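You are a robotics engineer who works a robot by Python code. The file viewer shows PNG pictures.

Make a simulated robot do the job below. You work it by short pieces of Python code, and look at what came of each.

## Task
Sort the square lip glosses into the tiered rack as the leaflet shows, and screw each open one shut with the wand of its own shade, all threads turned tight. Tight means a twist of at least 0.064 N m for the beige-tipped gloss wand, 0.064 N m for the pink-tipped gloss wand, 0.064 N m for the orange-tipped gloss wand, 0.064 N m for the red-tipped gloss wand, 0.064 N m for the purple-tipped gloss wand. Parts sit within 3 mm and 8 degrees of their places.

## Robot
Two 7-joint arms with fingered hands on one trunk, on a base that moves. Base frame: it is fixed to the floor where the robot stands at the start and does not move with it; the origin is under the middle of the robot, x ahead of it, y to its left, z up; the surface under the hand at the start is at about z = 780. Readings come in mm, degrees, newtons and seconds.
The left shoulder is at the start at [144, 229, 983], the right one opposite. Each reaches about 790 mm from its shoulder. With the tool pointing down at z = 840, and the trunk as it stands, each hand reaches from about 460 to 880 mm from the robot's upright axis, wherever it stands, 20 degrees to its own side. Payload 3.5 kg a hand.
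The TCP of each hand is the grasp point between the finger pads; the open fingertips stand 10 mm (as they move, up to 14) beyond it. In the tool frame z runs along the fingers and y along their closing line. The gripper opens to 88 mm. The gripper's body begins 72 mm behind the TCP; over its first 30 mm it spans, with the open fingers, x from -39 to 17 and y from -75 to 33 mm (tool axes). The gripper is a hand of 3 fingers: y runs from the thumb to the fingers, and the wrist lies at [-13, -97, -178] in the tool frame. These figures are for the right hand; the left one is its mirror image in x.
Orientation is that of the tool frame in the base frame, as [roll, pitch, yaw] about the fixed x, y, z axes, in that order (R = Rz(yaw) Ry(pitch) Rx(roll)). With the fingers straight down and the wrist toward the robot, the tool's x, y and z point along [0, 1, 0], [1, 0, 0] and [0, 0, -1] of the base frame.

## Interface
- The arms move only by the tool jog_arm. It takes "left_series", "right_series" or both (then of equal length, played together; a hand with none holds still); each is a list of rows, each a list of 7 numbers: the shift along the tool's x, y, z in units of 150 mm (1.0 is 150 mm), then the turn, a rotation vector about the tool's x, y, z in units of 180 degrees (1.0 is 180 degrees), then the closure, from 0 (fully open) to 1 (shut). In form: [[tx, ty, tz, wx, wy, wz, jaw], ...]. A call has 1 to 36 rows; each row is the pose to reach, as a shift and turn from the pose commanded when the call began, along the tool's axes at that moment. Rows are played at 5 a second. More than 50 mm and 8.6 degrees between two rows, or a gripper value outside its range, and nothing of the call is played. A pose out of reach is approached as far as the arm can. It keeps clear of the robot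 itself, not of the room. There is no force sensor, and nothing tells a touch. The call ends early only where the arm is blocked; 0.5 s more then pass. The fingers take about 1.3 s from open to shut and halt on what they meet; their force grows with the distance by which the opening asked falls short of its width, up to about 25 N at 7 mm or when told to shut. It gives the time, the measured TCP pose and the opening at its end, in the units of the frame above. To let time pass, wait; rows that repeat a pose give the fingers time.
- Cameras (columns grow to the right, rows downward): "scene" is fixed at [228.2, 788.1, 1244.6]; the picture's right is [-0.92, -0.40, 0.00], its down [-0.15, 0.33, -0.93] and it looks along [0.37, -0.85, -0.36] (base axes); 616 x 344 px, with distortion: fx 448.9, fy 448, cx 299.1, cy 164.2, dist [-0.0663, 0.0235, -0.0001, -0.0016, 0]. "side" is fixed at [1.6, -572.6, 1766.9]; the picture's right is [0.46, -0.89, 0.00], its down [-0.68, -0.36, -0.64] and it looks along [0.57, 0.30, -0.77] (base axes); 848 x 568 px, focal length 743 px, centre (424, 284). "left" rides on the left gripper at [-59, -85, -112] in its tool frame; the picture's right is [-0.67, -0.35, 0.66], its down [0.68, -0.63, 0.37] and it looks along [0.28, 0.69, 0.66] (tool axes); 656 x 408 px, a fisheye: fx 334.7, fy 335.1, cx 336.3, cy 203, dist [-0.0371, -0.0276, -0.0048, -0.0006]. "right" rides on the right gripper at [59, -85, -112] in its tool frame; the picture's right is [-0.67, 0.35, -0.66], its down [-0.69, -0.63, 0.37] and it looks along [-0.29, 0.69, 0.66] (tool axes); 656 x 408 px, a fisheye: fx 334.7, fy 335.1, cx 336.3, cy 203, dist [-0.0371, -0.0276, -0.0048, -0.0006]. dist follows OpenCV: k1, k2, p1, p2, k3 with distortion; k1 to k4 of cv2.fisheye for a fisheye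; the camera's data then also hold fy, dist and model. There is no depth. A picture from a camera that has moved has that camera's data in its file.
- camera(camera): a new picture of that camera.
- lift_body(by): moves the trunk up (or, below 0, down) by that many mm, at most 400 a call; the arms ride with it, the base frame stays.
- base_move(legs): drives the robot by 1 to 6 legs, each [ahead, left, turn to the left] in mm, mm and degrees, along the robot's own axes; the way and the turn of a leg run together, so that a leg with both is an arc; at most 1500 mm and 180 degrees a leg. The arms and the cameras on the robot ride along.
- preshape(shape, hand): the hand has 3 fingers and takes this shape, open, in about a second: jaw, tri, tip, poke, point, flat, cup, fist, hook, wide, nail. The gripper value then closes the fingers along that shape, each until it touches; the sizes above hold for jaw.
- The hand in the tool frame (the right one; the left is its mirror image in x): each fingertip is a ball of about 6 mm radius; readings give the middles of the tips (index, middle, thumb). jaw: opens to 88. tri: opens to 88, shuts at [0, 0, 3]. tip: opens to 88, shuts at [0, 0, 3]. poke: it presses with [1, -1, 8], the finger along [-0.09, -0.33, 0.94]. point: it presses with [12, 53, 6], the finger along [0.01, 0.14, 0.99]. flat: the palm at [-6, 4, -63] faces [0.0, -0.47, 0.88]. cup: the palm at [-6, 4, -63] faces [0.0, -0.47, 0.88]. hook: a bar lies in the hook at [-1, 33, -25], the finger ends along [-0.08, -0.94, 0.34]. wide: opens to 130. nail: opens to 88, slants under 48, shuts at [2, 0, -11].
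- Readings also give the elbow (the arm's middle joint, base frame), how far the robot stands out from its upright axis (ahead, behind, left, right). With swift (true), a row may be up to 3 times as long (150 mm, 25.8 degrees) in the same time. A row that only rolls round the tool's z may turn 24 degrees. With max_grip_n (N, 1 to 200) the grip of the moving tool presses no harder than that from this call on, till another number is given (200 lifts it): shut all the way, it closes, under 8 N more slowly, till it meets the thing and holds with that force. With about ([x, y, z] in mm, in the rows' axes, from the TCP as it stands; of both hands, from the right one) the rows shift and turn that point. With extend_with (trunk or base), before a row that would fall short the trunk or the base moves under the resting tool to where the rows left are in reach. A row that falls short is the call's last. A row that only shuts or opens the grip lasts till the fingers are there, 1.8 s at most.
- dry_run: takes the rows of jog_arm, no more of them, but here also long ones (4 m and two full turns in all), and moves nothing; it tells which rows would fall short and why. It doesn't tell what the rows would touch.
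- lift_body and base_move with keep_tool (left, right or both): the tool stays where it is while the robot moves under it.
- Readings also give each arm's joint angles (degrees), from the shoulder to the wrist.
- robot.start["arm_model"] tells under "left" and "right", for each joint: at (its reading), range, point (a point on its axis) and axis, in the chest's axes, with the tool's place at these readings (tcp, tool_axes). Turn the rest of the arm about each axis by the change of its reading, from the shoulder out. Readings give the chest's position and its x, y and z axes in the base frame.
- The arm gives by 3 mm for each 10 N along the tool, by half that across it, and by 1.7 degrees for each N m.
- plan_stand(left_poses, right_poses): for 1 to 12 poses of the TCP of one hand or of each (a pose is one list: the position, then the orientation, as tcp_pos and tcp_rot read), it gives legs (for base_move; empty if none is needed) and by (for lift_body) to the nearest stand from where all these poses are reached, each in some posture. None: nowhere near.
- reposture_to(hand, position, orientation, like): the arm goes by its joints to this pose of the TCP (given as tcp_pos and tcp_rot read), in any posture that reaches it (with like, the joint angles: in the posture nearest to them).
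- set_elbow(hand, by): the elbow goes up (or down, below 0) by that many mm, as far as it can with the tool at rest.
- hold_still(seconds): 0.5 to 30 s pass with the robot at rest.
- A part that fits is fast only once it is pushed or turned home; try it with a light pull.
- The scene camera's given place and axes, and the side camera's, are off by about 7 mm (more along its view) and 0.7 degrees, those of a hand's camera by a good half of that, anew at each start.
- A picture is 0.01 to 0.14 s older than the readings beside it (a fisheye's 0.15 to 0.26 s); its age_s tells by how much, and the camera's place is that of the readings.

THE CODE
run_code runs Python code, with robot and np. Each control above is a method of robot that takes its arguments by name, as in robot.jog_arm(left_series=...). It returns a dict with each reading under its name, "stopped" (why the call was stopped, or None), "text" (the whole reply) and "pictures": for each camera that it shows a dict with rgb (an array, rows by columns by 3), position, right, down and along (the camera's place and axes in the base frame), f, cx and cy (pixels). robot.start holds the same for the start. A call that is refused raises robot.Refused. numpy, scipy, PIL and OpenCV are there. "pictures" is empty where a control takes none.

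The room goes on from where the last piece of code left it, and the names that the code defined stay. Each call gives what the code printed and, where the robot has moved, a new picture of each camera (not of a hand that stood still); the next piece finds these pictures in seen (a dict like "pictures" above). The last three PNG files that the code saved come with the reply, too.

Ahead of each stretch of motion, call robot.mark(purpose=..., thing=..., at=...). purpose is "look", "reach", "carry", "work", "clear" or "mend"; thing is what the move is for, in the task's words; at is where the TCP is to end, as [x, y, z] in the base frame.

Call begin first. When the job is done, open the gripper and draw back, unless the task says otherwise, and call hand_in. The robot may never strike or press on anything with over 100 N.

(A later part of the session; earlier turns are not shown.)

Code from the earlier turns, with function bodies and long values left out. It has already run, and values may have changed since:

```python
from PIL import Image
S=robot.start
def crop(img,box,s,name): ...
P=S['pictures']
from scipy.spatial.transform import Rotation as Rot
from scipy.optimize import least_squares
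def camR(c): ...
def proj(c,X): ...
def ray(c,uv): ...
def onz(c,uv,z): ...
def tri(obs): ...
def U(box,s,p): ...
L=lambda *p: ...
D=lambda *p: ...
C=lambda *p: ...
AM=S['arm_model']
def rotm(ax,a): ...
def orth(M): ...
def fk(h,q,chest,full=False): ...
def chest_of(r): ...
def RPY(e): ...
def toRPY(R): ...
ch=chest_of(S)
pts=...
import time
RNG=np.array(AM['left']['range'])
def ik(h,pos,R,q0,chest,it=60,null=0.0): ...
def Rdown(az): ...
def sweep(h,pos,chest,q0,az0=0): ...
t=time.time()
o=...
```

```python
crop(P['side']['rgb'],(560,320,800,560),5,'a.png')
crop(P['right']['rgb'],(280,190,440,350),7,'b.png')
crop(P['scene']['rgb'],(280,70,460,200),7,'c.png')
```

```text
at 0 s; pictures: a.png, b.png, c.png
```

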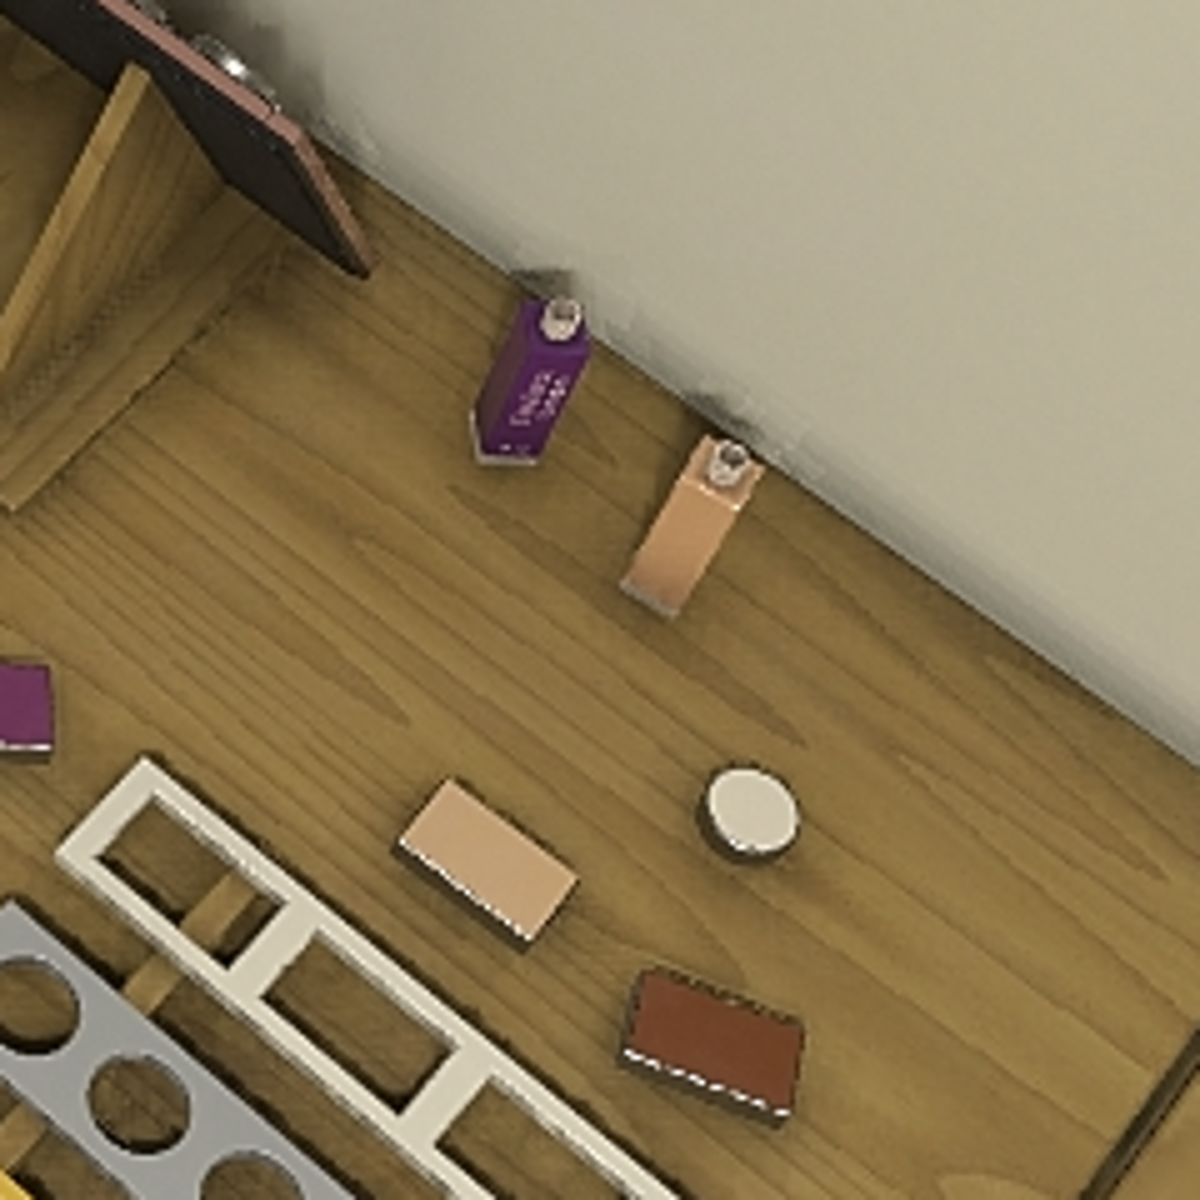

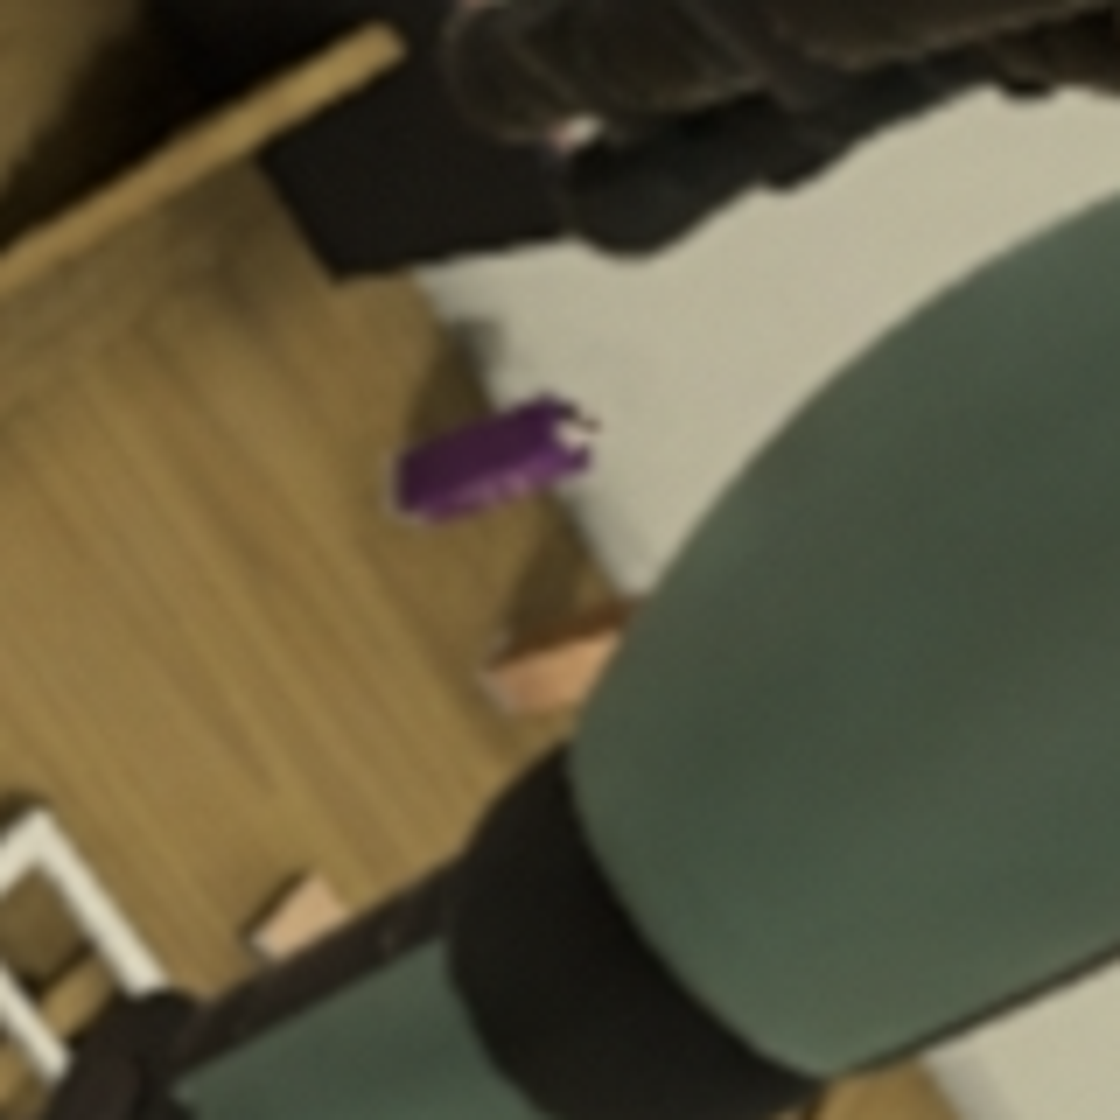

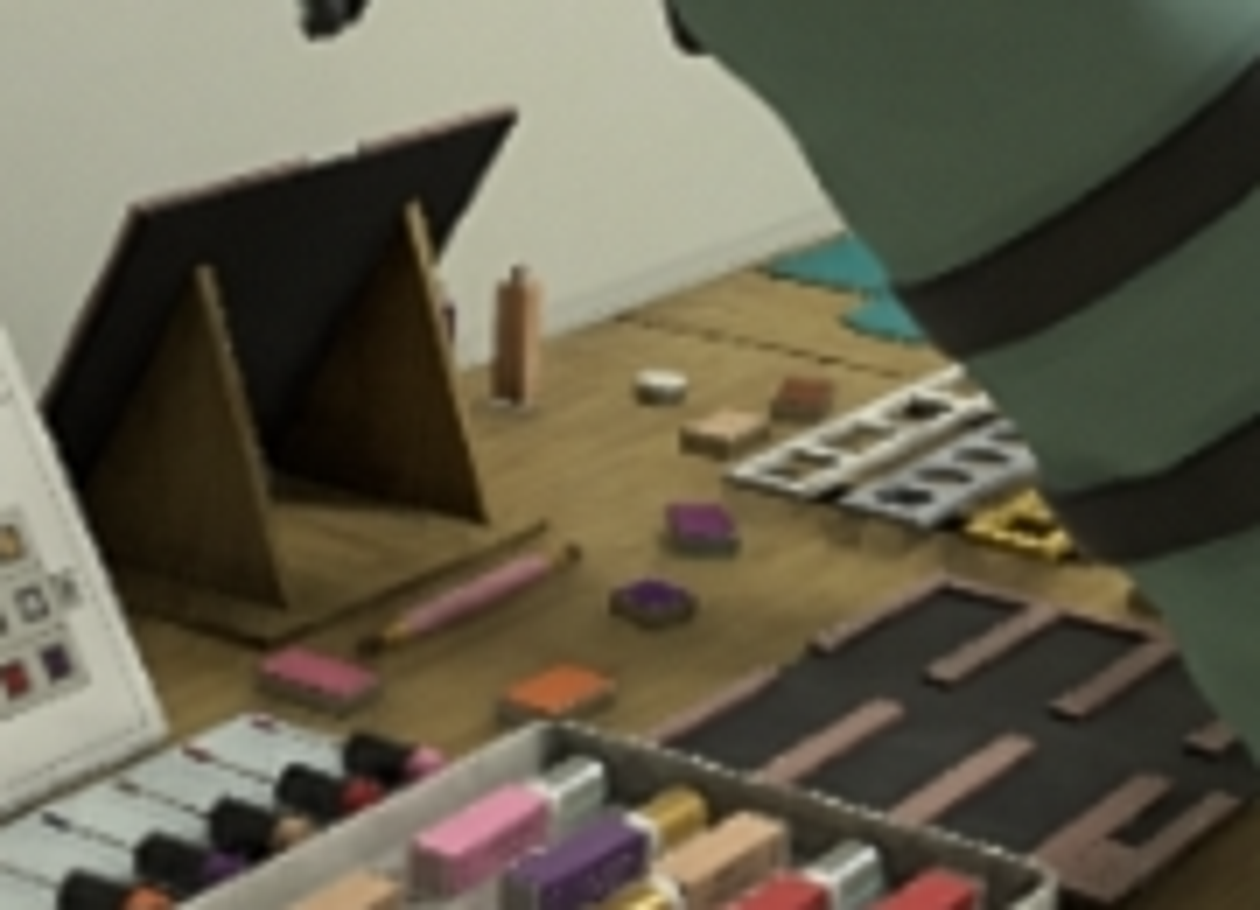

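```python
D2=lambda *p:(P['side'],U((560,320),5,p));R2=lambda *p:(P['right'],U((280,190),7,p));C2=lambda *p:(P['scene'],U((280,70),7,p))
D0=lambda *p:(P['side'],np.array(p,float));C0=lambda *p:(P['scene'],np.array(p,float));R0=lambda *p:(P['right'],np.array(p,float));L0=lambda *p:(P['left'],np.array(p,float))
D1=lambda *p:(P['side'],U((250,30),4,p));C1=lambda *p:(P['scene'],U((100,60),6,p));L1=lambda *p:(P['left'],U((200,0),4,p))
pts.update({'purtop':[D2(563,309),R2(590,428)],'beitop':[D2(732,457),C2(519,267)],'whitepan':[D2(753,808),C2(660,380)],
'boardTR':[D2(296,128),C2(517,110)],'boardBR':[D2(368,277),R2(335,280)],'wedgeR':[D2(140,68),R2(392,30),C2(412,203)],
'beigepan':[D2(488,860),C2(724,424)],
'leafTL':[D1(222,53),C1(52,224)],'leafTR':[D1(938,511),C1(962,55)],'leafBL':[D1(42,657),C1(400,1062),L1(452,1000)],'leafBR':[C1(1222,692),L1(1277,532)],
'lf_g1':[D1(511,822),C1(934,583),L1(872,517)],'lf_g5':[D1(656,934),C1(1086,526),L1(1075,387)],'lf_p5':[D1(618,1028),C1(1129,628),L1(1142,496)],'lf_pk':[D1(509,942),C1(1018,674),L1(994,586)],
'orpan':[L(1360,128),C2(557,688),R0(160,193.5)],'wandPtip':[L(804,285),D(1066,497),C(541,187)],'wandBtip':[L(894,234),D(1127,549)]})
def adjcam(c,x):
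    d=dict(c);Q=Rot.from_rotvec(np.radians(x[3:6])).as_matrix();d['position']=c['position']+x[:3]
    M=orth(camR(c))
    d['right'],d['down'],d['along']=[Q@v for v in M];return d
names=['scene','side','left','right'];nm={id(P[n]):n for n in names}
keys=list(pts);X0=np.array([tri(pts[k])[0] for k in keys])
def res(x):
    cs={n:adjcam(P[n],x[6*i:6*i+6]) for i,n in enumerate(names)};X=x[24:].reshape(-1,3);r=[]
    for j,k in enumerate(keys):
        for c,uv in pts[k]: r+=list((proj(cs[nm[id(c)]],X[j])[0]-uv)/0.4)
    for i,n in enumerate(names):
        s=1 if i<2 else .55;r+=list(x[6*i:6*i+3]/(4.5*s))+list(x[6*i+3:6*i+6]/(.4*s))
    return np.array(r)
o=least_squares(res,np.r_[np.zeros(24),X0.ravel()],loss='soft_l1')
print(o.x[:24].reshape(4,6),np.sqrt((o.fun**2).mean()))
CA={n:adjcam(P[n],o.x[6*i:6*i+6]) for i,n in enumerate(names)}
XP=dict(zip(keys,o.x[24:].reshape(-1,3)))
for k in keys: print(k,XP[k])
print('table back edge',onz(CA['side'],[U((560,320),5,(400,195)),U((560,320),5,(1190,765))],783))
print('table front edge',onz(CA['side'],[U((90,170),4,(200,700)),U((90,170),4,(700,1240))],783))
print('tray',onz(CA['side'],[U((90,170),4,p) for p in[(345,772),(760,478),(1170,858),(745,1200)]],808))
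```

```text
Traceback (most recent call last):
  File "code7", line 5, in <module>
    pts.update({'purtop':[D2(563,309),R2(590,428)],'beitop':[D2(732,457),C2(519,267)],'whitepan':[D2(753,808),C2(660,380)],
    ^^^^^^^^^^
AttributeError: 'numpy.ndarray' object has no attribute 'update'
at 0 s; pictures: none, as the robot has not moved
```

```python
FT={'f5':[L(584,1133),D(324,610),C(787,462)],'f4':[L(480,1155),D(270,551),C(717,508)],'f1':[D(117,396),C(480,666)],
'm1':[L(162,1098),D(190,305),C(382,557)],'m5':[D(402,517),C(697,371)],'b1':[L(108,992),D(263,221),C(293,453)],'b5':[L(466,888),D(478,425),C(611,285)],
'pinktop':[L(288,690),D(581,240),C(325,279)],'redtop':[D(536,107),C(104,326)],'ortop':[D(467,189),C(236,350)],
'wandOtip':[L(716,332),D(1007,448),C(486,212)],'napk':[L(657,320),D(1017,404),C(415,233)],'rackcorner':[D(335,715),C(864,530)]}
FT.update({'purtop':[D2(563,309),R2(590,428)],'beitop':[D2(732,457),C2(519,267)],'whitepan':[D2(753,808),C2(660,380)],
'boardTR':[D2(296,128),C2(517,110)],'boardBR':[D2(368,277),R2(335,280)],'wedgeR':[D2(140,68),R2(392,30),C2(412,203)],
'beigepan':[D2(488,860),C2(724,424)],
'leafTL':[D1(222,53),C1(52,224)],'leafTR':[D1(938,511),C1(962,55)],'leafBL':[D1(42,657),C1(400,1062),L1(452,1000)],'leafBR':[C1(1222,692),L1(1277,532)],
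'lf_g1':[D1(511,822),C1(934,583),L1(872,517)],'lf_g5':[D1(656,934),C1(1086,526),L1(1075,387)],'lf_p5':[D1(618,1028),C1(1129,628),L1(1142,496)],'lf_pk':[D1(509,942),C1(1018,674),L1(994,586)],
'orpan':[L(1360,128),C2(557,688),R0(160,193.5)],'wandPtip':[L(804,285),D(1066,497),C(541,187)],'wandBtip':[L(894,234),D(1127,549)]})
def adjcam(c,x):
    d=dict(c);Q=Rot.from_rotvec(np.radians(x[3:6])).as_matrix();d['position']=c['position']+x[:3]
    M=orth(camR(c))
    d['right'],d['down'],d['along']=[Q@v for v in M];return d
names=['scene','side','left','right'];nm={id(P[n]):n for n in names}
keys=list(FT);X0=np.array([tri(FT[k])[0] for k in keys])
def res(x):
    cs={n:adjcam(P[n],x[6*i:6*i+6]) for i,n in enumerate(names)};X=x[24:].reshape(-1,3);r=[]
    for j,k in enumerate(keys):
        for c,uv in FT[k]: r+=list((proj(cs[nm[id(c)]],X[j])[0]-uv)/0.4)
    for i,n in enumerate(names):
        s=1 if i<2 else .55;r+=list(x[6*i:6*i+3]/(4.5*s))+list(x[6*i+3:6*i+6]/(.4*s))
    return np.array(r)
o=least_squares(res,np.r_[np.zeros(24),X0.ravel()],loss='soft_l1')
print(o.x[:24].reshape(4,6),np.sqrt((o.fun**2).mean()))
CA={n:adjcam(P[n],o.x[6*i:6*i+6]) for i,n in enumerate(names)}
XP=dict(zip(keys,o.x[24:].reshape(-1,3)))
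for k in keys: print(k,XP[k])
print('table back edge',onz(CA['side'],[U((560,320),5,(400,195)),U((560,320),5,(1190,765))],783))
print('table front edge',onz(CA['side'],[U((90,170),4,(200,700)),U((90,170),4,(700,1240))],783))
print('tray',onz(CA['side'],[U((90,170),4,p) for p in[(345,772),(760,478),(1170,858),(745,1200)]],808))
```

```text
[[-0.02 -0.55  0.77  0.53 -0.16 -0.26]
 [-1.42  1.18  2.03 -0.04 -0.1   0.2 ]
 [-0.13 -0.85 -3.33 -0.06  0.37 -0.01]
 [ 0.56  0.64  1.37  0.06 -0.17  0.05]] 0.5868124275329576
f5 [444.18 119.29 814.87]
f4 [456.62 157.64 815.18]
f1 [492.36 271.57 815.59]
m1 [532.82 259.4  838.13]
m5 [484.44 106.01 837.08]
b1 [572.43 245.9  859.97]
b5 [524.88  93.54 859.12]
pinktop [630.15 123.07 854.24]
redtop [686.08 189.61 855.6 ]
ortop [631.95 185.23 854.73]
wandOtip [656.82 -67.77 795.37]
napk [686.93 -53.31 785.23]
rackcorner [419.1  103.47 782.93]
purtop [ 677.19 -620.26  857.02]
beitop [ 655.1  -675.84  852.93]
whitepan [ 590.41 -716.35  790.63]
boardTR [ 621.67 -536.48  962.25]
boardBR [ 711.08 -566.71  789.91]
wedgeR [ 649.83 -489.36  926.31]
beigepan [ 541.12 -655.    790.12]
leafTL [ 917.33  143.06 1046.82]
leafTR [ 790.64 -256.73 1045.15]
leafBL [775.33 188.47 787.78]
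leafBR [ 649.38 -211.23  783.41]
lf_g1 [ 728.35 -100.79  861.49]
lf_g5 [ 700.56 -185.52  862.37]
lf_p5 [ 678.54 -178.55  821.16]
lf_pk [ 698.75 -115.15  821.17]
orpan [ 521.72 -295.81  788.53]
wandPtip [ 645.1  -103.63  794.94]
wandBtip [ 633.68 -140.29  794.06]
table back edge [[ 750.69 -566.25  783.  ]
 [ 666.27 -824.57  783.  ]]
table front edge [[ 399.75  156.54  783.  ]
 [ 302.9  -158.69  783.  ]]
tray [[ 389.64   65.45  808.  ]
 [ 586.      8.35  808.  ]
 [ 504.68 -235.76  808.  ]
 [ 314.72 -174.28  808.  ]]
at 0 s; pictures: none, as the robot has not moved
```

```python
def Rg(az,tilt=0):  # closing line at azimuth az; tilt about the tool's y (tool z swings toward tool +x for tilt>0)
    return Rdown(az)@rotm([0,1,0],np.radians(tilt))
rs=np.random.RandomState(0)
SEEDS=[np.array(S['left_joint angles']),np.array(S['right_joint angles']),np.array([90,75,-40,120,140,-86,7.]),np.array([90,60,-40,80,140,-86,60.]),np.array([80,30,-60,80,20,60,0.]),np.array([60,50,-30,100,-60,80,-60.]),np.array([100,20,-80,60,100,-60,120.])]
def best(h,pos,R,chest,seeds=None):
    b=None
    for s in (seeds or SEEDS):
        q,e,m=ik(h,np.array(pos,float),R,s,chest,40,0.3)
        sc=m if e<3 else -e
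        if b is None or sc>b[0]: b=(sc,q)
    return b
def table(h,pos,chest,azs,tilts=(-60,-45,-30,0,30,45,60)):
    print(h,pos,'tilts',tilts)
    for az in azs: print('  az',az,[int(best(h,pos,Rg(az,t),chest)[0]) for t in tilts])
t=time.time()
A4=(-107.5,-17.5,72.5,162.5)
table('right',[444,119,850],ch,A4);table('right',[492,271,850],ch,A4)
table('right',[677,-620,835],ch,(-90,-60,-30,0,30,60));table('right',[655,-676,835],ch,(-107,-60,-17,0,30,72))
table('left',[444,119,850],ch,A4);table('left',[492,271,850],ch,A4)
print(time.time()-t)
```

```text
right [444, 119, 850] tilts (-60, -45, -30, 0, 30, 45, 60)
  az -107.5 [-68, -39, -10, 21, 15, 11, 4]
  az -17.5 [-19, 9, 14, 20, 21, 5, 11]
  az 72.5 [20, 21, 24, 33, 45, 38, 37]
  az 162.5 [36, 40, 49, 43, -5, -56, -162]
right [492, 271, 850] tilts (-60, -45, -30, 0, 30, 45, 60)
  az -107.5 [-202, -203, -161, -133, -159, -131, -167]
  az -17.5 [-171, -144, -101, 5, 24, 21, 7]
  az 72.5 [18, 22, 25, 30, 28, 25, 9]
  az 162.5 [41, 35, 24, -71, -155, -212, -286]
right [677, -620, 835] tilts (-60, -45, -30, 0, 30, 45, 60)
  az -90 [-148, -117, -84, 11, 40, 32, 41]
  az -60 [-60, -43, -17, 44, 60, 55, 57]
  az -30 [46, 49, 49, 45, 30, 13, -11]
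  az 0 [67, 69, 60, 16, -59, -85, -108]
  az 30 [58, 63, 52, -46, -129, -166, -201]
  az 60 [59, 46, -7, -95, -186, -239, -276]
right [655, -676, 835] tilts (-60, -45, -30, 0, 30, 45, 60)
  az -107 [-198, -169, -124, -38, 34, 28, 38]
  az -60 [-60, -43, -27, 32, 50, 52, 53]
  az -17 [60, 57, 50, 11, -47, -68, -85]
  az 0 [69, 60, 52, -23, -88, -116, -140]
  az 30 [56, 58, 37, -71, -159, -199, -234]
  az 72 [-3, -27, -59, -139, -228, -271, -323]
left [444, 119, 850] tilts (-60, -45, -30, 0, 30, 45, 60)
  az -107.5 [42, 53, 44, 23, 5, 2, -25]
  az -17.5 [8, 4, 6, 5, 1, 4, 8]
  az 72.5 [-28, -39, 1, 20, 23, 21, 9]
  az 162.5 [19, 25, 29, 39, 42, 44, 46]
left [492, 271, 850] tilts (-60, -45, -30, 0, 30, 45, 60)
  az -107.5 [1, 23, 40, 40, 26, 21, 16]
  az -17.5 [31, 28, 24, 10, 5, 4, 0]
  az 72.5 [-78, -72, -30, 16, 21, 11, 1]
  az 162.5 [10, 17, 24, 27, 23, 17, 8]
12.908146858215332
at 0 s; pictures: none, as the robot has not moved
```

```python
from PIL import ImageDraw
from scipy.ndimage import map_coordinates, gaussian_filter
def show(c,box,s,name,segs=(),pts=(),gain=1.0,grid=0,ret=False):
    x0,y0,x1,y1=[int(v) for v in box];H,W=c['rgb'].shape[:2]
    im=Image.fromarray(np.clip(255*(c['rgb']/255.)**(1/gain),0,255).astype(np.uint8)).crop((x0,y0,x1,y1)).resize(((x1-x0)*s,(y1-y0)*s),Image.BICUBIC)
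    d=ImageDraw.Draw(im);T=lambda uv:(np.asarray(uv)-[x0,y0]+.5)*s-.5
    for sg in segs:
        sg=np.asarray(sg,float)
        if len(sg)==2: sg=np.linspace(sg[0],sg[1],6)
        d.line([tuple(p) for p in T(proj(c,sg))],fill=(0,255,255),width=1)
    for p in pts:
        u,v=T(proj(c,p))[0];d.line([u-4,v,u+4,v],fill=(0,255,0));d.line([u,v-4,u,v+4],fill=(0,255,0))
    if ret: return im
    im.save(name)
def around(c,X,r): 
    u,v=proj(c,X)[0];return (int(u-r),int(v-r),int(u-r)+2*r,int(v-r)+2*r)
def tile(ims,name,cols=None):
    cols=cols or len(ims);w=max(i.width for i in ims);h=max(i.height for i in ims);rows=(len(ims)+cols-1)//cols
    o=Image.new('RGB',(w*cols,h*rows))
    for k,i in enumerate(ims): o.paste(i,(k%cols*w,k//cols*h))
    o.save(name)
def Rz(a): return rotm([0,0,1],np.radians(a))
def box_edges(c,p,R,hx,hy,z0,z1,vis=True):
    # box in frame (p,R); returns visible edges
    V=lambda i,j,k:p+R@np.array([i*hx,j*hy,z1 if k>0 else z0])
    cp=R.T@(c['position']-p)
    fv={('x',1):cp[0]>hx,('x',-1):cp[0]<-hx,('y',1):cp[1]>hy,('y',-1):cp[1]<-hy,('z',1):cp[2]>z1,('z',-1):cp[2]<z0}
    E=[]
    for a in(1,-1):
        for b in(1,-1):
            if not vis or fv['x',a] or fv['y',b]: E.append((V(a,b,-1),V(a,b,1)))
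            if not vis or fv['x',a] or fv['z',b]: E.append((V(a,-1,b),V(a,1,b)))
            if not vis or fv['y',a] or fv['z',b]: E.append((V(-1,a,b),V(1,a,b)))
    return E
def circ(p,R,r,z,n=25):
    a=np.linspace(0,2*np.pi,n);return p+(np.c_[r*np.cos(a),r*np.sin(a),np.full(n,z)])@R.T
ims=[]
for k in('pinktop','ortop','redtop','purtop','beitop'):
    c=CA['side'];ims.append(show(c,around(c,XP[k]-[0,0,36],28),9,'',ret=True,gain=1.2))
tile(ims,'a.png',3)
for k in('pinktop','ortop','redtop','purtop','beitop'): print(k,around(CA['side'],XP[k]-[0,0,36],28))
```

```text
pinktop (210, 216, 266, 272)
ortop (182, 203, 238, 259)
redtop (199, 183, 255, 239)
purtop (637, 366, 693, 422)
beitop (670, 395, 726, 451)
at 0 s; pictures: a.png
```

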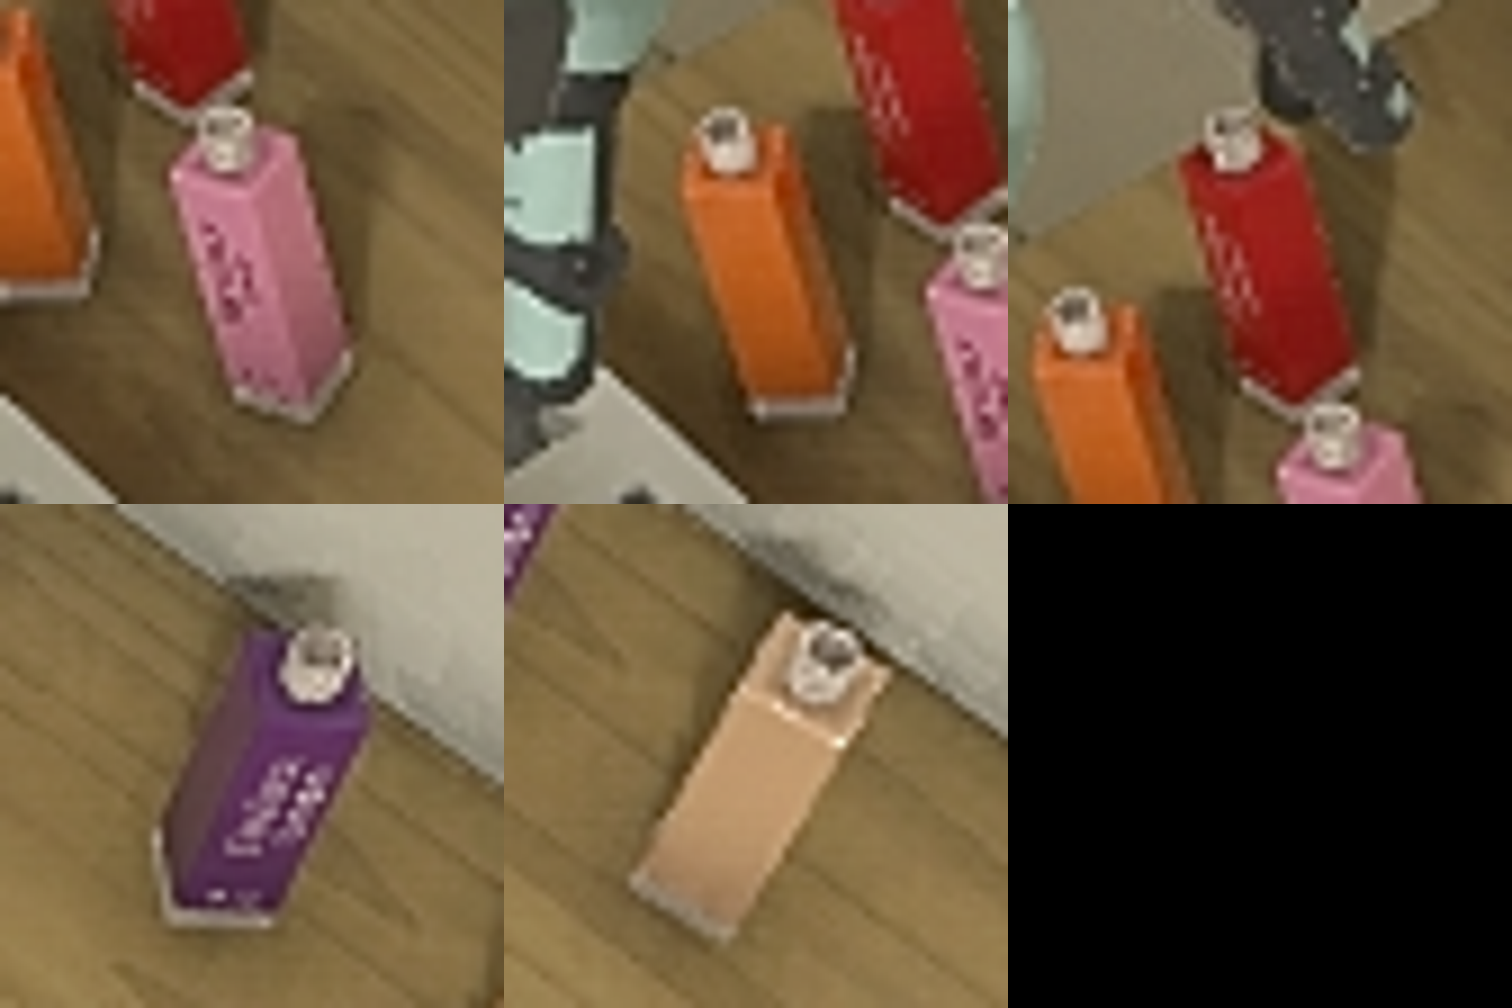

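```python
c=CA['side']
cor={'pink':((210,216),[(235,403),(308,423),(353,365)],[(173,176),(255,192),(297,137)]),
'orange':((182,203),[(750-504,416),(845-504,415),(856-504,355)],[(686-504,175),(776-504,176),(785-504,124)]),
'red':((199,183),[(1241-1008,386),(1297-1008,420),(1361-1008,381)],[(1181-1008,161),(1248-1008,185),(1298-1008,146)]),
'purple':((637,366),[(153,845-504),(167,925-504),(272,927-504)],[(248,631-504),(262,708-504),(370,710-504)]),
'beige':((670,395),[(629-504,888-504),(727-504,943-504)],[(786-504,612-504),(738-504,690-504),(840-504,745-504),(890-504,668-504)])}
for k,(b,f,t) in cor.items():
    for lab,pp,z in(('foot',f,781),('top',t,846)):
        X=onz(c,[U(b,9,p) for p in pp],z);d=np.diff(X,axis=0)
        print(k,lab,X[:,:2].round(1).tolist(),'len',np.linalg.norm(d,axis=1),'ang',np.degrees(np.arctan2(d[:,1],d[:,0])),'ctr',(X[0]+X[2])/2 if len(X)>2 else '')
```

```text
pink foot [[620.7, 131.7], [623.2, 115.8], [639.8, 117.2]] len [16.09 16.68] ang [-81.24   4.68] ctr [630.24 124.48 781.  ]
pink top [[621.0, 131.0], [624.9, 114.7], [640.3, 116.4]] len [16.75 15.51] ang [-76.57   6.21] ctr [630.64 123.67 846.  ]
orange foot [[620.7, 191.3], [629.8, 174.7], [644.0, 182.9]] len [18.94 16.4 ] ang [-61.33  30.11] ctr [632.32 187.08 781.  ]
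orange top [[624.4, 191.6], [632.2, 176.1], [644.3, 183.4]] len [17.4  14.14] ang [-63.03  31.14] ctr [634.35 187.54 846.  ]
red foot [[680.8, 202.7], [678.4, 186.6], [693.5, 181.7]] len [16.3  15.87] ang [-98.62 -17.66] ctr [687.15 192.2  781.  ]
red top [[680.4, 200.6], [681.1, 184.6], [694.7, 182.7]] len [15.93 13.68] ang [-87.4   -8.12] ctr [687.52 191.63 846.  ]
purple foot [[682.3, -609.9], [668.3, -616.5], [676.2, -632.2]] len [15.45 17.59] ang [-154.81  -63.42] ctr [ 679.25 -621.05  781.  ]
purple top [[683.6, -609.4], [670.3, -615.5], [678.1, -631.0]] len [14.58 17.31] ang [-155.21  -63.41] ctr [ 680.82 -620.2   846.  ]
beige foot [[647.0, -665.6], [644.6, -682.5]] len [17.] ang [-98.09] ctr 
beige top [[663.9, -668.4], [646.5, -665.3], [644.2, -681.9], [661.5, -685.4]] len [17.71 16.72 17.64] ang [169.95 -97.69 -11.56] ctr [ 654.06 -675.13  846.  ]
at 0 s; pictures: none, as the robot has not moved
```

```python
from scipy.spatial.transform import Slerp
ST={'r':S,'jaw':{'left':0.,'right':0.}}
LOG=[]
def pose(h,r=None):
    r=r or ST['r'];return np.array(r[h+'_tcp_pos'],float),RPY(r[h+'_tcp_rot'])
def W(w): return float(np.clip(1-w/88.,0,1))
def ang(Ra,Rb): return np.degrees(np.linalg.norm(Rot.from_matrix(Ra.T@Rb).as_rotvec()))
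def path(p0,R0,j0,wps,v=42,w=7.5,blend=25,ease=True,n=None):
    """wps: list of (pos,R,jaw[,speed mm/row]); returns list of (pos,R,jaw) rows on a rounded path"""
    Pp=[np.array(p0,float)];Rr=[R0];Jj=[j0];Tt=[0]
    for wp in wps:
        p=Pp[-1] if wp[0] is None else np.array(wp[0],float);R=Rr[-1] if wp[1] is None else wp[1];j=Jj[-1] if wp[2] is None else wp[2]
        vv=wp[3] if len(wp)>3 else v
        Tt.append(Tt[-1]+max(np.linalg.norm(p-Pp[-1])/vv,ang(Rr[-1],R)/w,1e-3));Pp.append(p);Rr.append(R);Jj.append(j)
    Pp=np.array(Pp);Tt=np.array(Tt);sl=Slerp(Tt,Rot.from_matrix(Rr))
    def pos(t):
        x=np.array([np.interp(t,Tt,Pp[:,k]) for k in range(3)])
        for i in range(1,len(Tt)-1):
            va=(Pp[i]-Pp[i-1])/(Tt[i]-Tt[i-1]);vb=(Pp[i+1]-Pp[i])/(Tt[i+1]-Tt[i])
            tb=min(blend/max(np.linalg.norm(va),np.linalg.norm(vb),1e-6),(Tt[i]-Tt[i-1])/2,(Tt[i+1]-Tt[i])/2)
            if abs(t-Tt[i])<tb: x=x+(vb-va)*(tb-abs(t-Tt[i]))**2/(4*tb)
        return x
    T=Tt[-1];ta=min(1.5,T) if ease else 0
    N=n or int(np.ceil(T+ta-1e-6));N=max(N,1);out=[]
    for k in range(1,N+1):
        s=k/N*(T+ta)
        if ta>0: t=s*s/(2*ta) if s<ta else (T-(T+ta-s)**2/(2*ta) if s>T else s-ta/2)
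        else: t=s
        t=min(max(t,0),T);out.append((pos(t),sl(t).as_matrix(),float(np.interp(t,Tt,Jj))))
    return out
def torows(p0,R0,pl):
    return [[float(x) for x in np.r_[R0.T@(p-p0)/150,Rot.from_matrix(R0.T@R).as_rotvec()/np.pi,np.clip(j,0,1)]] for p,R,j in pl]
def report(r,hs=('left','right')):
    for h in hs: print(h,r[h+'_tcp_pos'],r[h+'_tcp_rot'],'w',r[h+'_grip_width'],'q',r[h+'_joint angles'],'elb',r[h+'_elbow'])
    print('t',r['t'],'stopped',r['stopped'])
def play(d,dry=False,quiet=False,**kw):
    """d: hand -> list of absolute (pos,R,jaw)"""
    n=max(len(v) for v in d.values());a={}
    for h,pl in d.items():
        pl=pl+[pl[-1]]*(n-len(pl));a[h+'_series']=torows(*pose(h),pl)
    if dry:
        r=robot.dry_run(**a);print(n,'rows;',r['text']);return r
    r=robot.jog_arm(**a,**kw);ST['r']=r;LOG.append((d,r))
    for h in d: ST['jaw'][h]=d[h][-1][2]
    if not quiet:
        report(r,d.keys())
        for h in d: print('  miss',h,pose(h)[0]-d[h][-1][0],round(ang(pose(h)[1],d[h][-1][1]),2),'rows',n)
    return r
def plan(h,wps,**kw): return path(*pose(h),ST['jaw'][h],wps,**kw)
def simik(h,pl,q=None,chest=None,every=3):
    q=np.array(ST['r'][h+'_joint angles']) if q is None else q;chest=chest or chest_of(ST['r']);mm=999
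    for i,(p,R,j) in enumerate(pl):
        q,e,m=ik(h,p,R,q,chest,20,0.15);mm=min(mm,m if e<3 else -e)
        if every and(i%every==0 or i==len(pl)-1): print(i,p.round(),q.round(),round(e,1),round(m),fk(h,q,chest,True)[2][3].round())
    return q,mm
pl=plan('left',[([630,126,905],Rg(-82),W(44))])
simik('left',pl);play({'left':pl},dry=True)
```

```text
0 [ 472.  -16. 1092.] [ 155.   48.  -76.   97.  140. -119.  122.] 0.0 15 [ 353.  277. 1197.]
3 [ 513.   21. 1043.] [ 135.   56.  -63.  105.  126. -108.   94.] 0.0 35 [ 392.  338. 1122.]
6 [556.  59. 993.] [116.  61. -52. 103. 121. -97.  57.] 0.0 41 [ 403.  379. 1049.]
9 [598.  98. 942.] [102.  59. -43.  92. 128. -96.  21.] 0.0 36 [408. 389. 989.]
12 [630. 126. 905.] [  96.   52.  -37.   78.  135. -107.   -1.] 0.0 29 [419. 371. 954.]
13 rows; every row is in reach
left fingertips at the last pose, as now bent (base frame): [[631.0, 78.0, 905.0], [645.0, 79.0, 904.0], [621.0, 177.0, 906.0]]
at 0 s; pictures: scene, side
```

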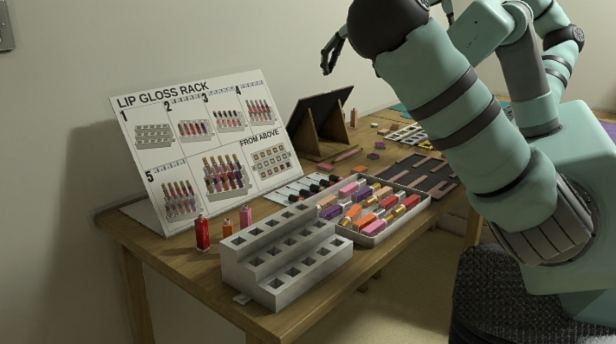

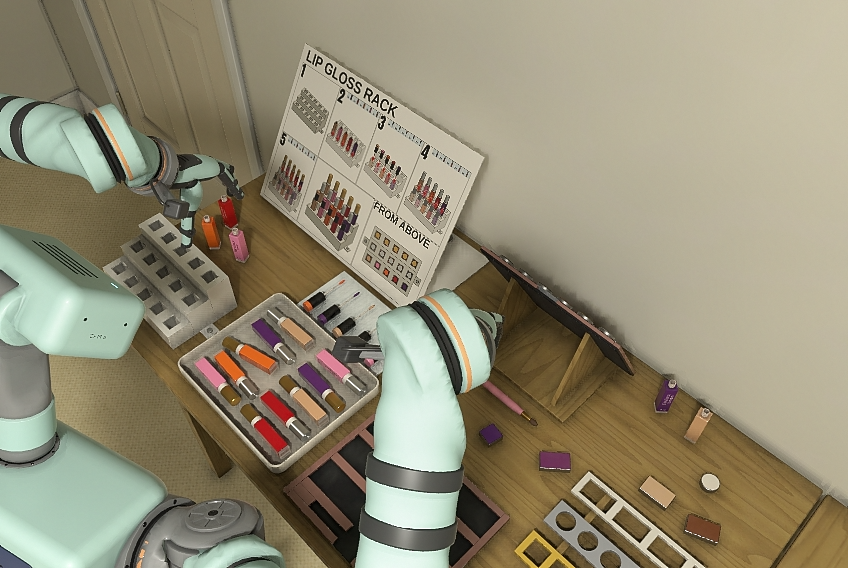

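```python
PICS=[]
def snap(h,tag=''):
    r=robot.camera(camera=h);c=r['pictures'][h];c['name']=h;c['tag']=tag
    if h in('left','right'):
        if h+'_tcp_pos' in r: ST['r']=r
        c['tcp']=pose(h);c['tips']=ST['r'][h+'_fingertips']
    PICS.append(c);return c
robot.mark(purpose='reach',thing='pink open lip gloss',at=[630,124,836])
r=play({'left':pl})
print(r['left_fingertips'],r['chest position'])
c=snap('left','hover pink');print(ST['r']['text'])
Image.fromarray(c['rgb']).resize((1312,816),Image.BICUBIC).save('a.png')
```

```text
left [628.3, 128.7, 908.0] [179.7, -0.1, 8.3] w 43.7 q [98.4, 56.4, -42.4, 79.6, 137.3, -102.1, -2.9] elb [410.3, 384.9, 968.8]
t 3.9 stopped None
  miss left [-1.7  2.7  3. ] 0.44 rows 13
[[-5.0, 28.4, 2.8], [9.1, 27.8, 3.1], [0.3, -28.3, 1.9]] [90.9, -0.2, 966.0]
t: 3.9
left_tcp_pos: [628.3, 128.7, 908.0]
left_tcp_rot: [179.7, -0.1, 8.3]
left_grip_width: 43.7
left_shape: jaw
left_fingertips: [[-5.0, 28.4, 2.8], [9.1, 27.8, 3.1], [0.3, -28.3, 1.9]]
left_joint angles: [98.4, 56.4, -42.4, 79.6, 137.3, -102.1, -2.9]
left_elbow: [410.3, 384.9, 968.8]
right_tcp_pos: [376.5, -416.8, 1140.9]
right_tcp_rot: [180.0, -0.1, 90.0]
right_grip_width: 87.6
right_shape: jaw
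right_fingertips: [[4.8, 48.9, 2.0], [-8.8, 50.0, 3.6], [0.3, -50.2, 0.8]]
right_joint angles: [81.9, 137.5, -16.9, 98.0, 164.4, -113.0, 51.0]
right_elbow: [66.7, -475.0, 1126.7]
left joints allow a turn about the tool's z of: [30.0, -170.0]
trunk travel left (down, up): [-65.0, 390.0]
robot x, y, heading: [1.0, -1.1, -0.1]
stands out: [679.0, 245.0, 460.0, 547.0]
chest position: [90.9, -0.2, 966.0]
chest axes: [[0.9206, 0.0002, -0.3905], [0.0, 1.0, 0.0006], [0.3905, -0.0006, 0.9206]]
at 4 s; pictures: scene, left, side, a.png
```

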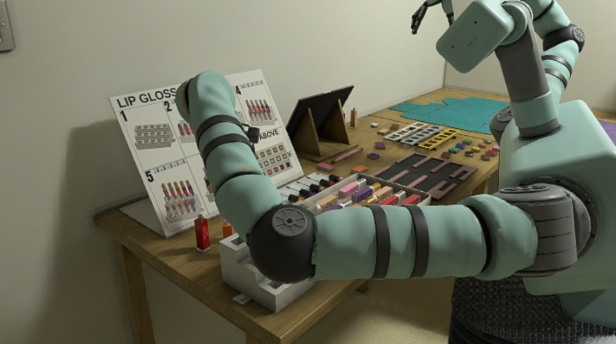

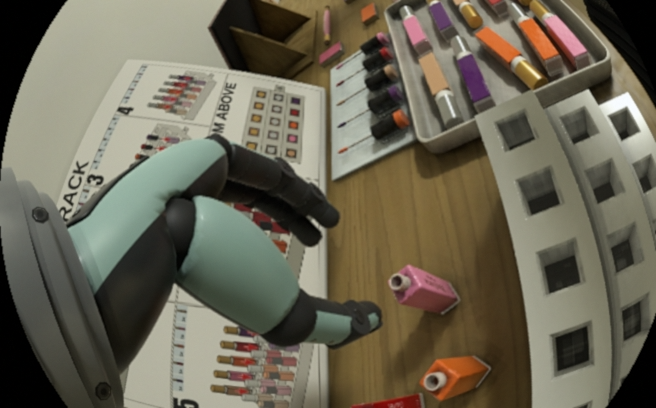

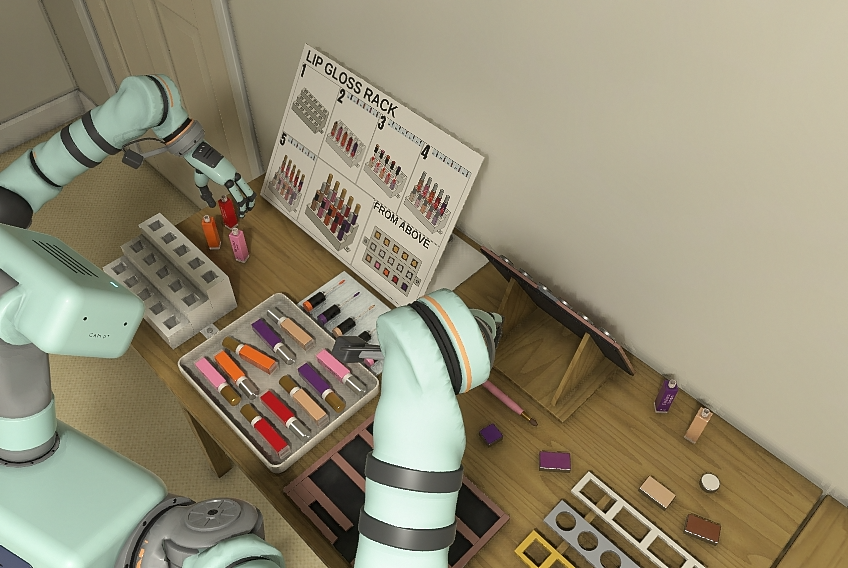

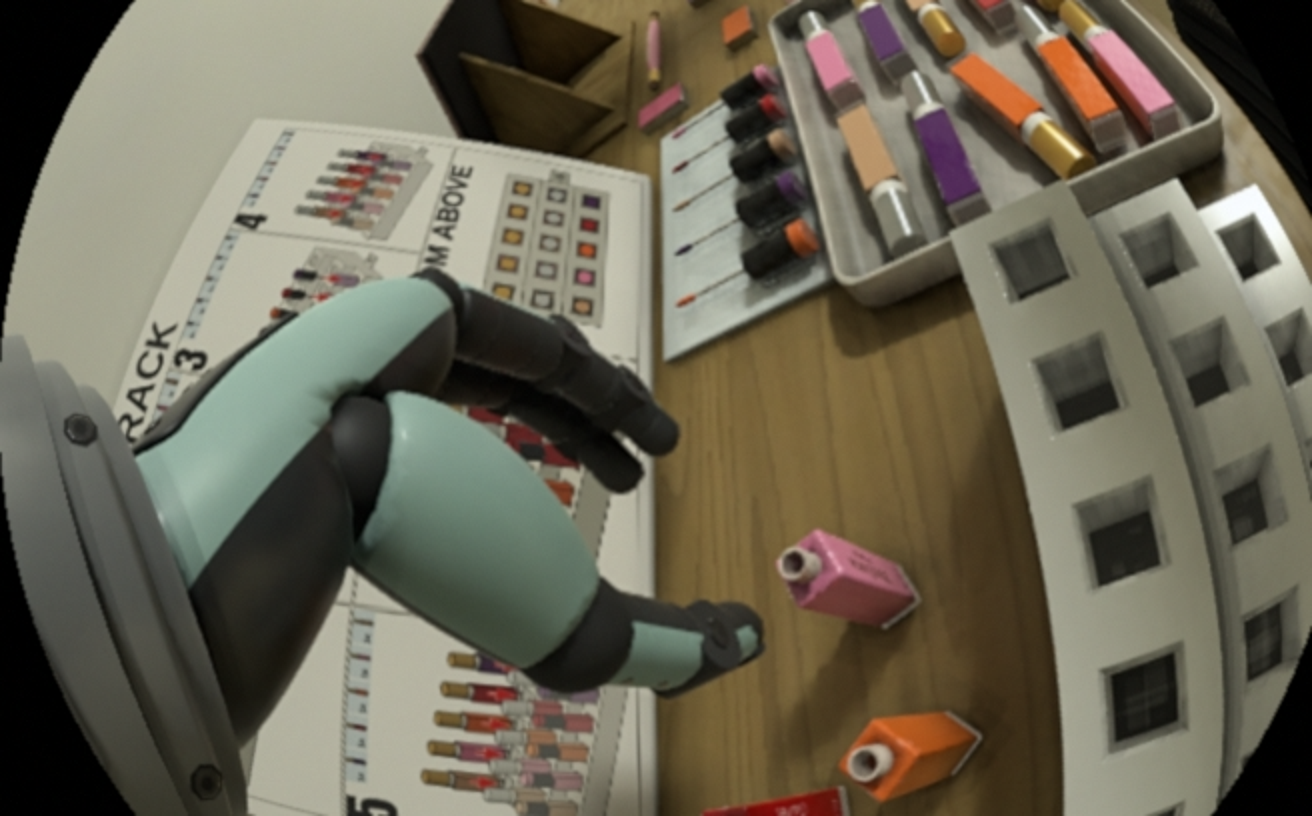

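```python
def cam_in_tool(c):
    p,R=c['tcp'];return R.T@(c['position']-p),camR(c)@R
P['left']['tcp']=pose('left',S);P['right']['tcp']=pose('right',S)
for n in P: P[n]['name']=n
print(cam_in_tool(P['left']));print(cam_in_tool(PICS[0]));print(cam_in_tool(P['right']))
np.set_printoptions(precision=3)
HE0={h:(cam_in_tool(P[h])[0],orth(cam_in_tool(P[h])[1])) for h in('left','right')}
CAL={n:np.zeros(6) for n in names}
CAL['scene']=o.x[0:6].copy();CAL['side']=o.x[6:12].copy()
def cal(c,x=None,dp=None):
    n=c['name'];x=CAL[n] if x is None else x
    if n in('scene','side'): return adjcam(c,x)
    p,R=c['tcp'];dp=c.get('dp') if dp is None else dp
    if dp is not None: p=p+dp[:3];R=Rot.from_rotvec(np.radians(dp[3:])).as_matrix()@R
    d=dict(c);t,M=HE0[n];M=M@Rot.from_rotvec(np.radians(x[3:])).as_matrix().T
    d['position']=p+R@(t+x[:3]);d['right'],d['down'],d['along']=M@R.T;return d
RK=np.array([508.5,182.5,-17.5,815,22,40,42,11.])  # centre x,y, yaw, z front, step, pitch, row gap, half rim
def hole(row,col,K=None):  # row 0 front..2 back, col 0 left..4 right
    K=RK if K is None else K
    return np.r_[K[:2],0]+Rz(K[2])@np.array([(row-1)*K[6],(2-col)*K[5],K[3]+row*K[4]])
def sq(p,R,hh): return [(p+R@np.array([a*hh,b*hh,0]),p+R@np.array([c_*hh,d*hh,0])) for a,b,c_,d in((1,1,1,-1),(1,-1,-1,-1),(-1,-1,-1,1),(-1,1,1,1))]
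def racksegs(K=None):
    K=RK if K is None else K
    return [s for r_ in range(3) for k in range(5) for s in sq(hole(r_,k,K),Rz(K[2]),K[7])]
c=cal(PICS[0]);show(c,(470,80,656,408),4,'a.png',racksegs())
show(c,(380,250,500,408),7,'b.png',gain=1.2)
show(c,(320,0,620,200),5,'c.png',gain=1.2)
```

```text
(array([ -59.85,  -83.89, -113.86]), array([[-0.67, -0.35,  0.66],
       [ 0.68, -0.63,  0.37],
       [ 0.29,  0.69,  0.66]]))
(array([ -58.94,  -83.13, -110.84]), array([[-0.67, -0.35,  0.65],
       [ 0.68, -0.63,  0.36],
       [ 0.29,  0.69,  0.66]]))
(array([  60. ,  -85.3, -111. ]), array([[-0.67,  0.35, -0.66],
       [-0.69, -0.63,  0.37],
       [-0.28,  0.69,  0.66]]))
at 4 s; pictures: a.png, b.png, c.png
```

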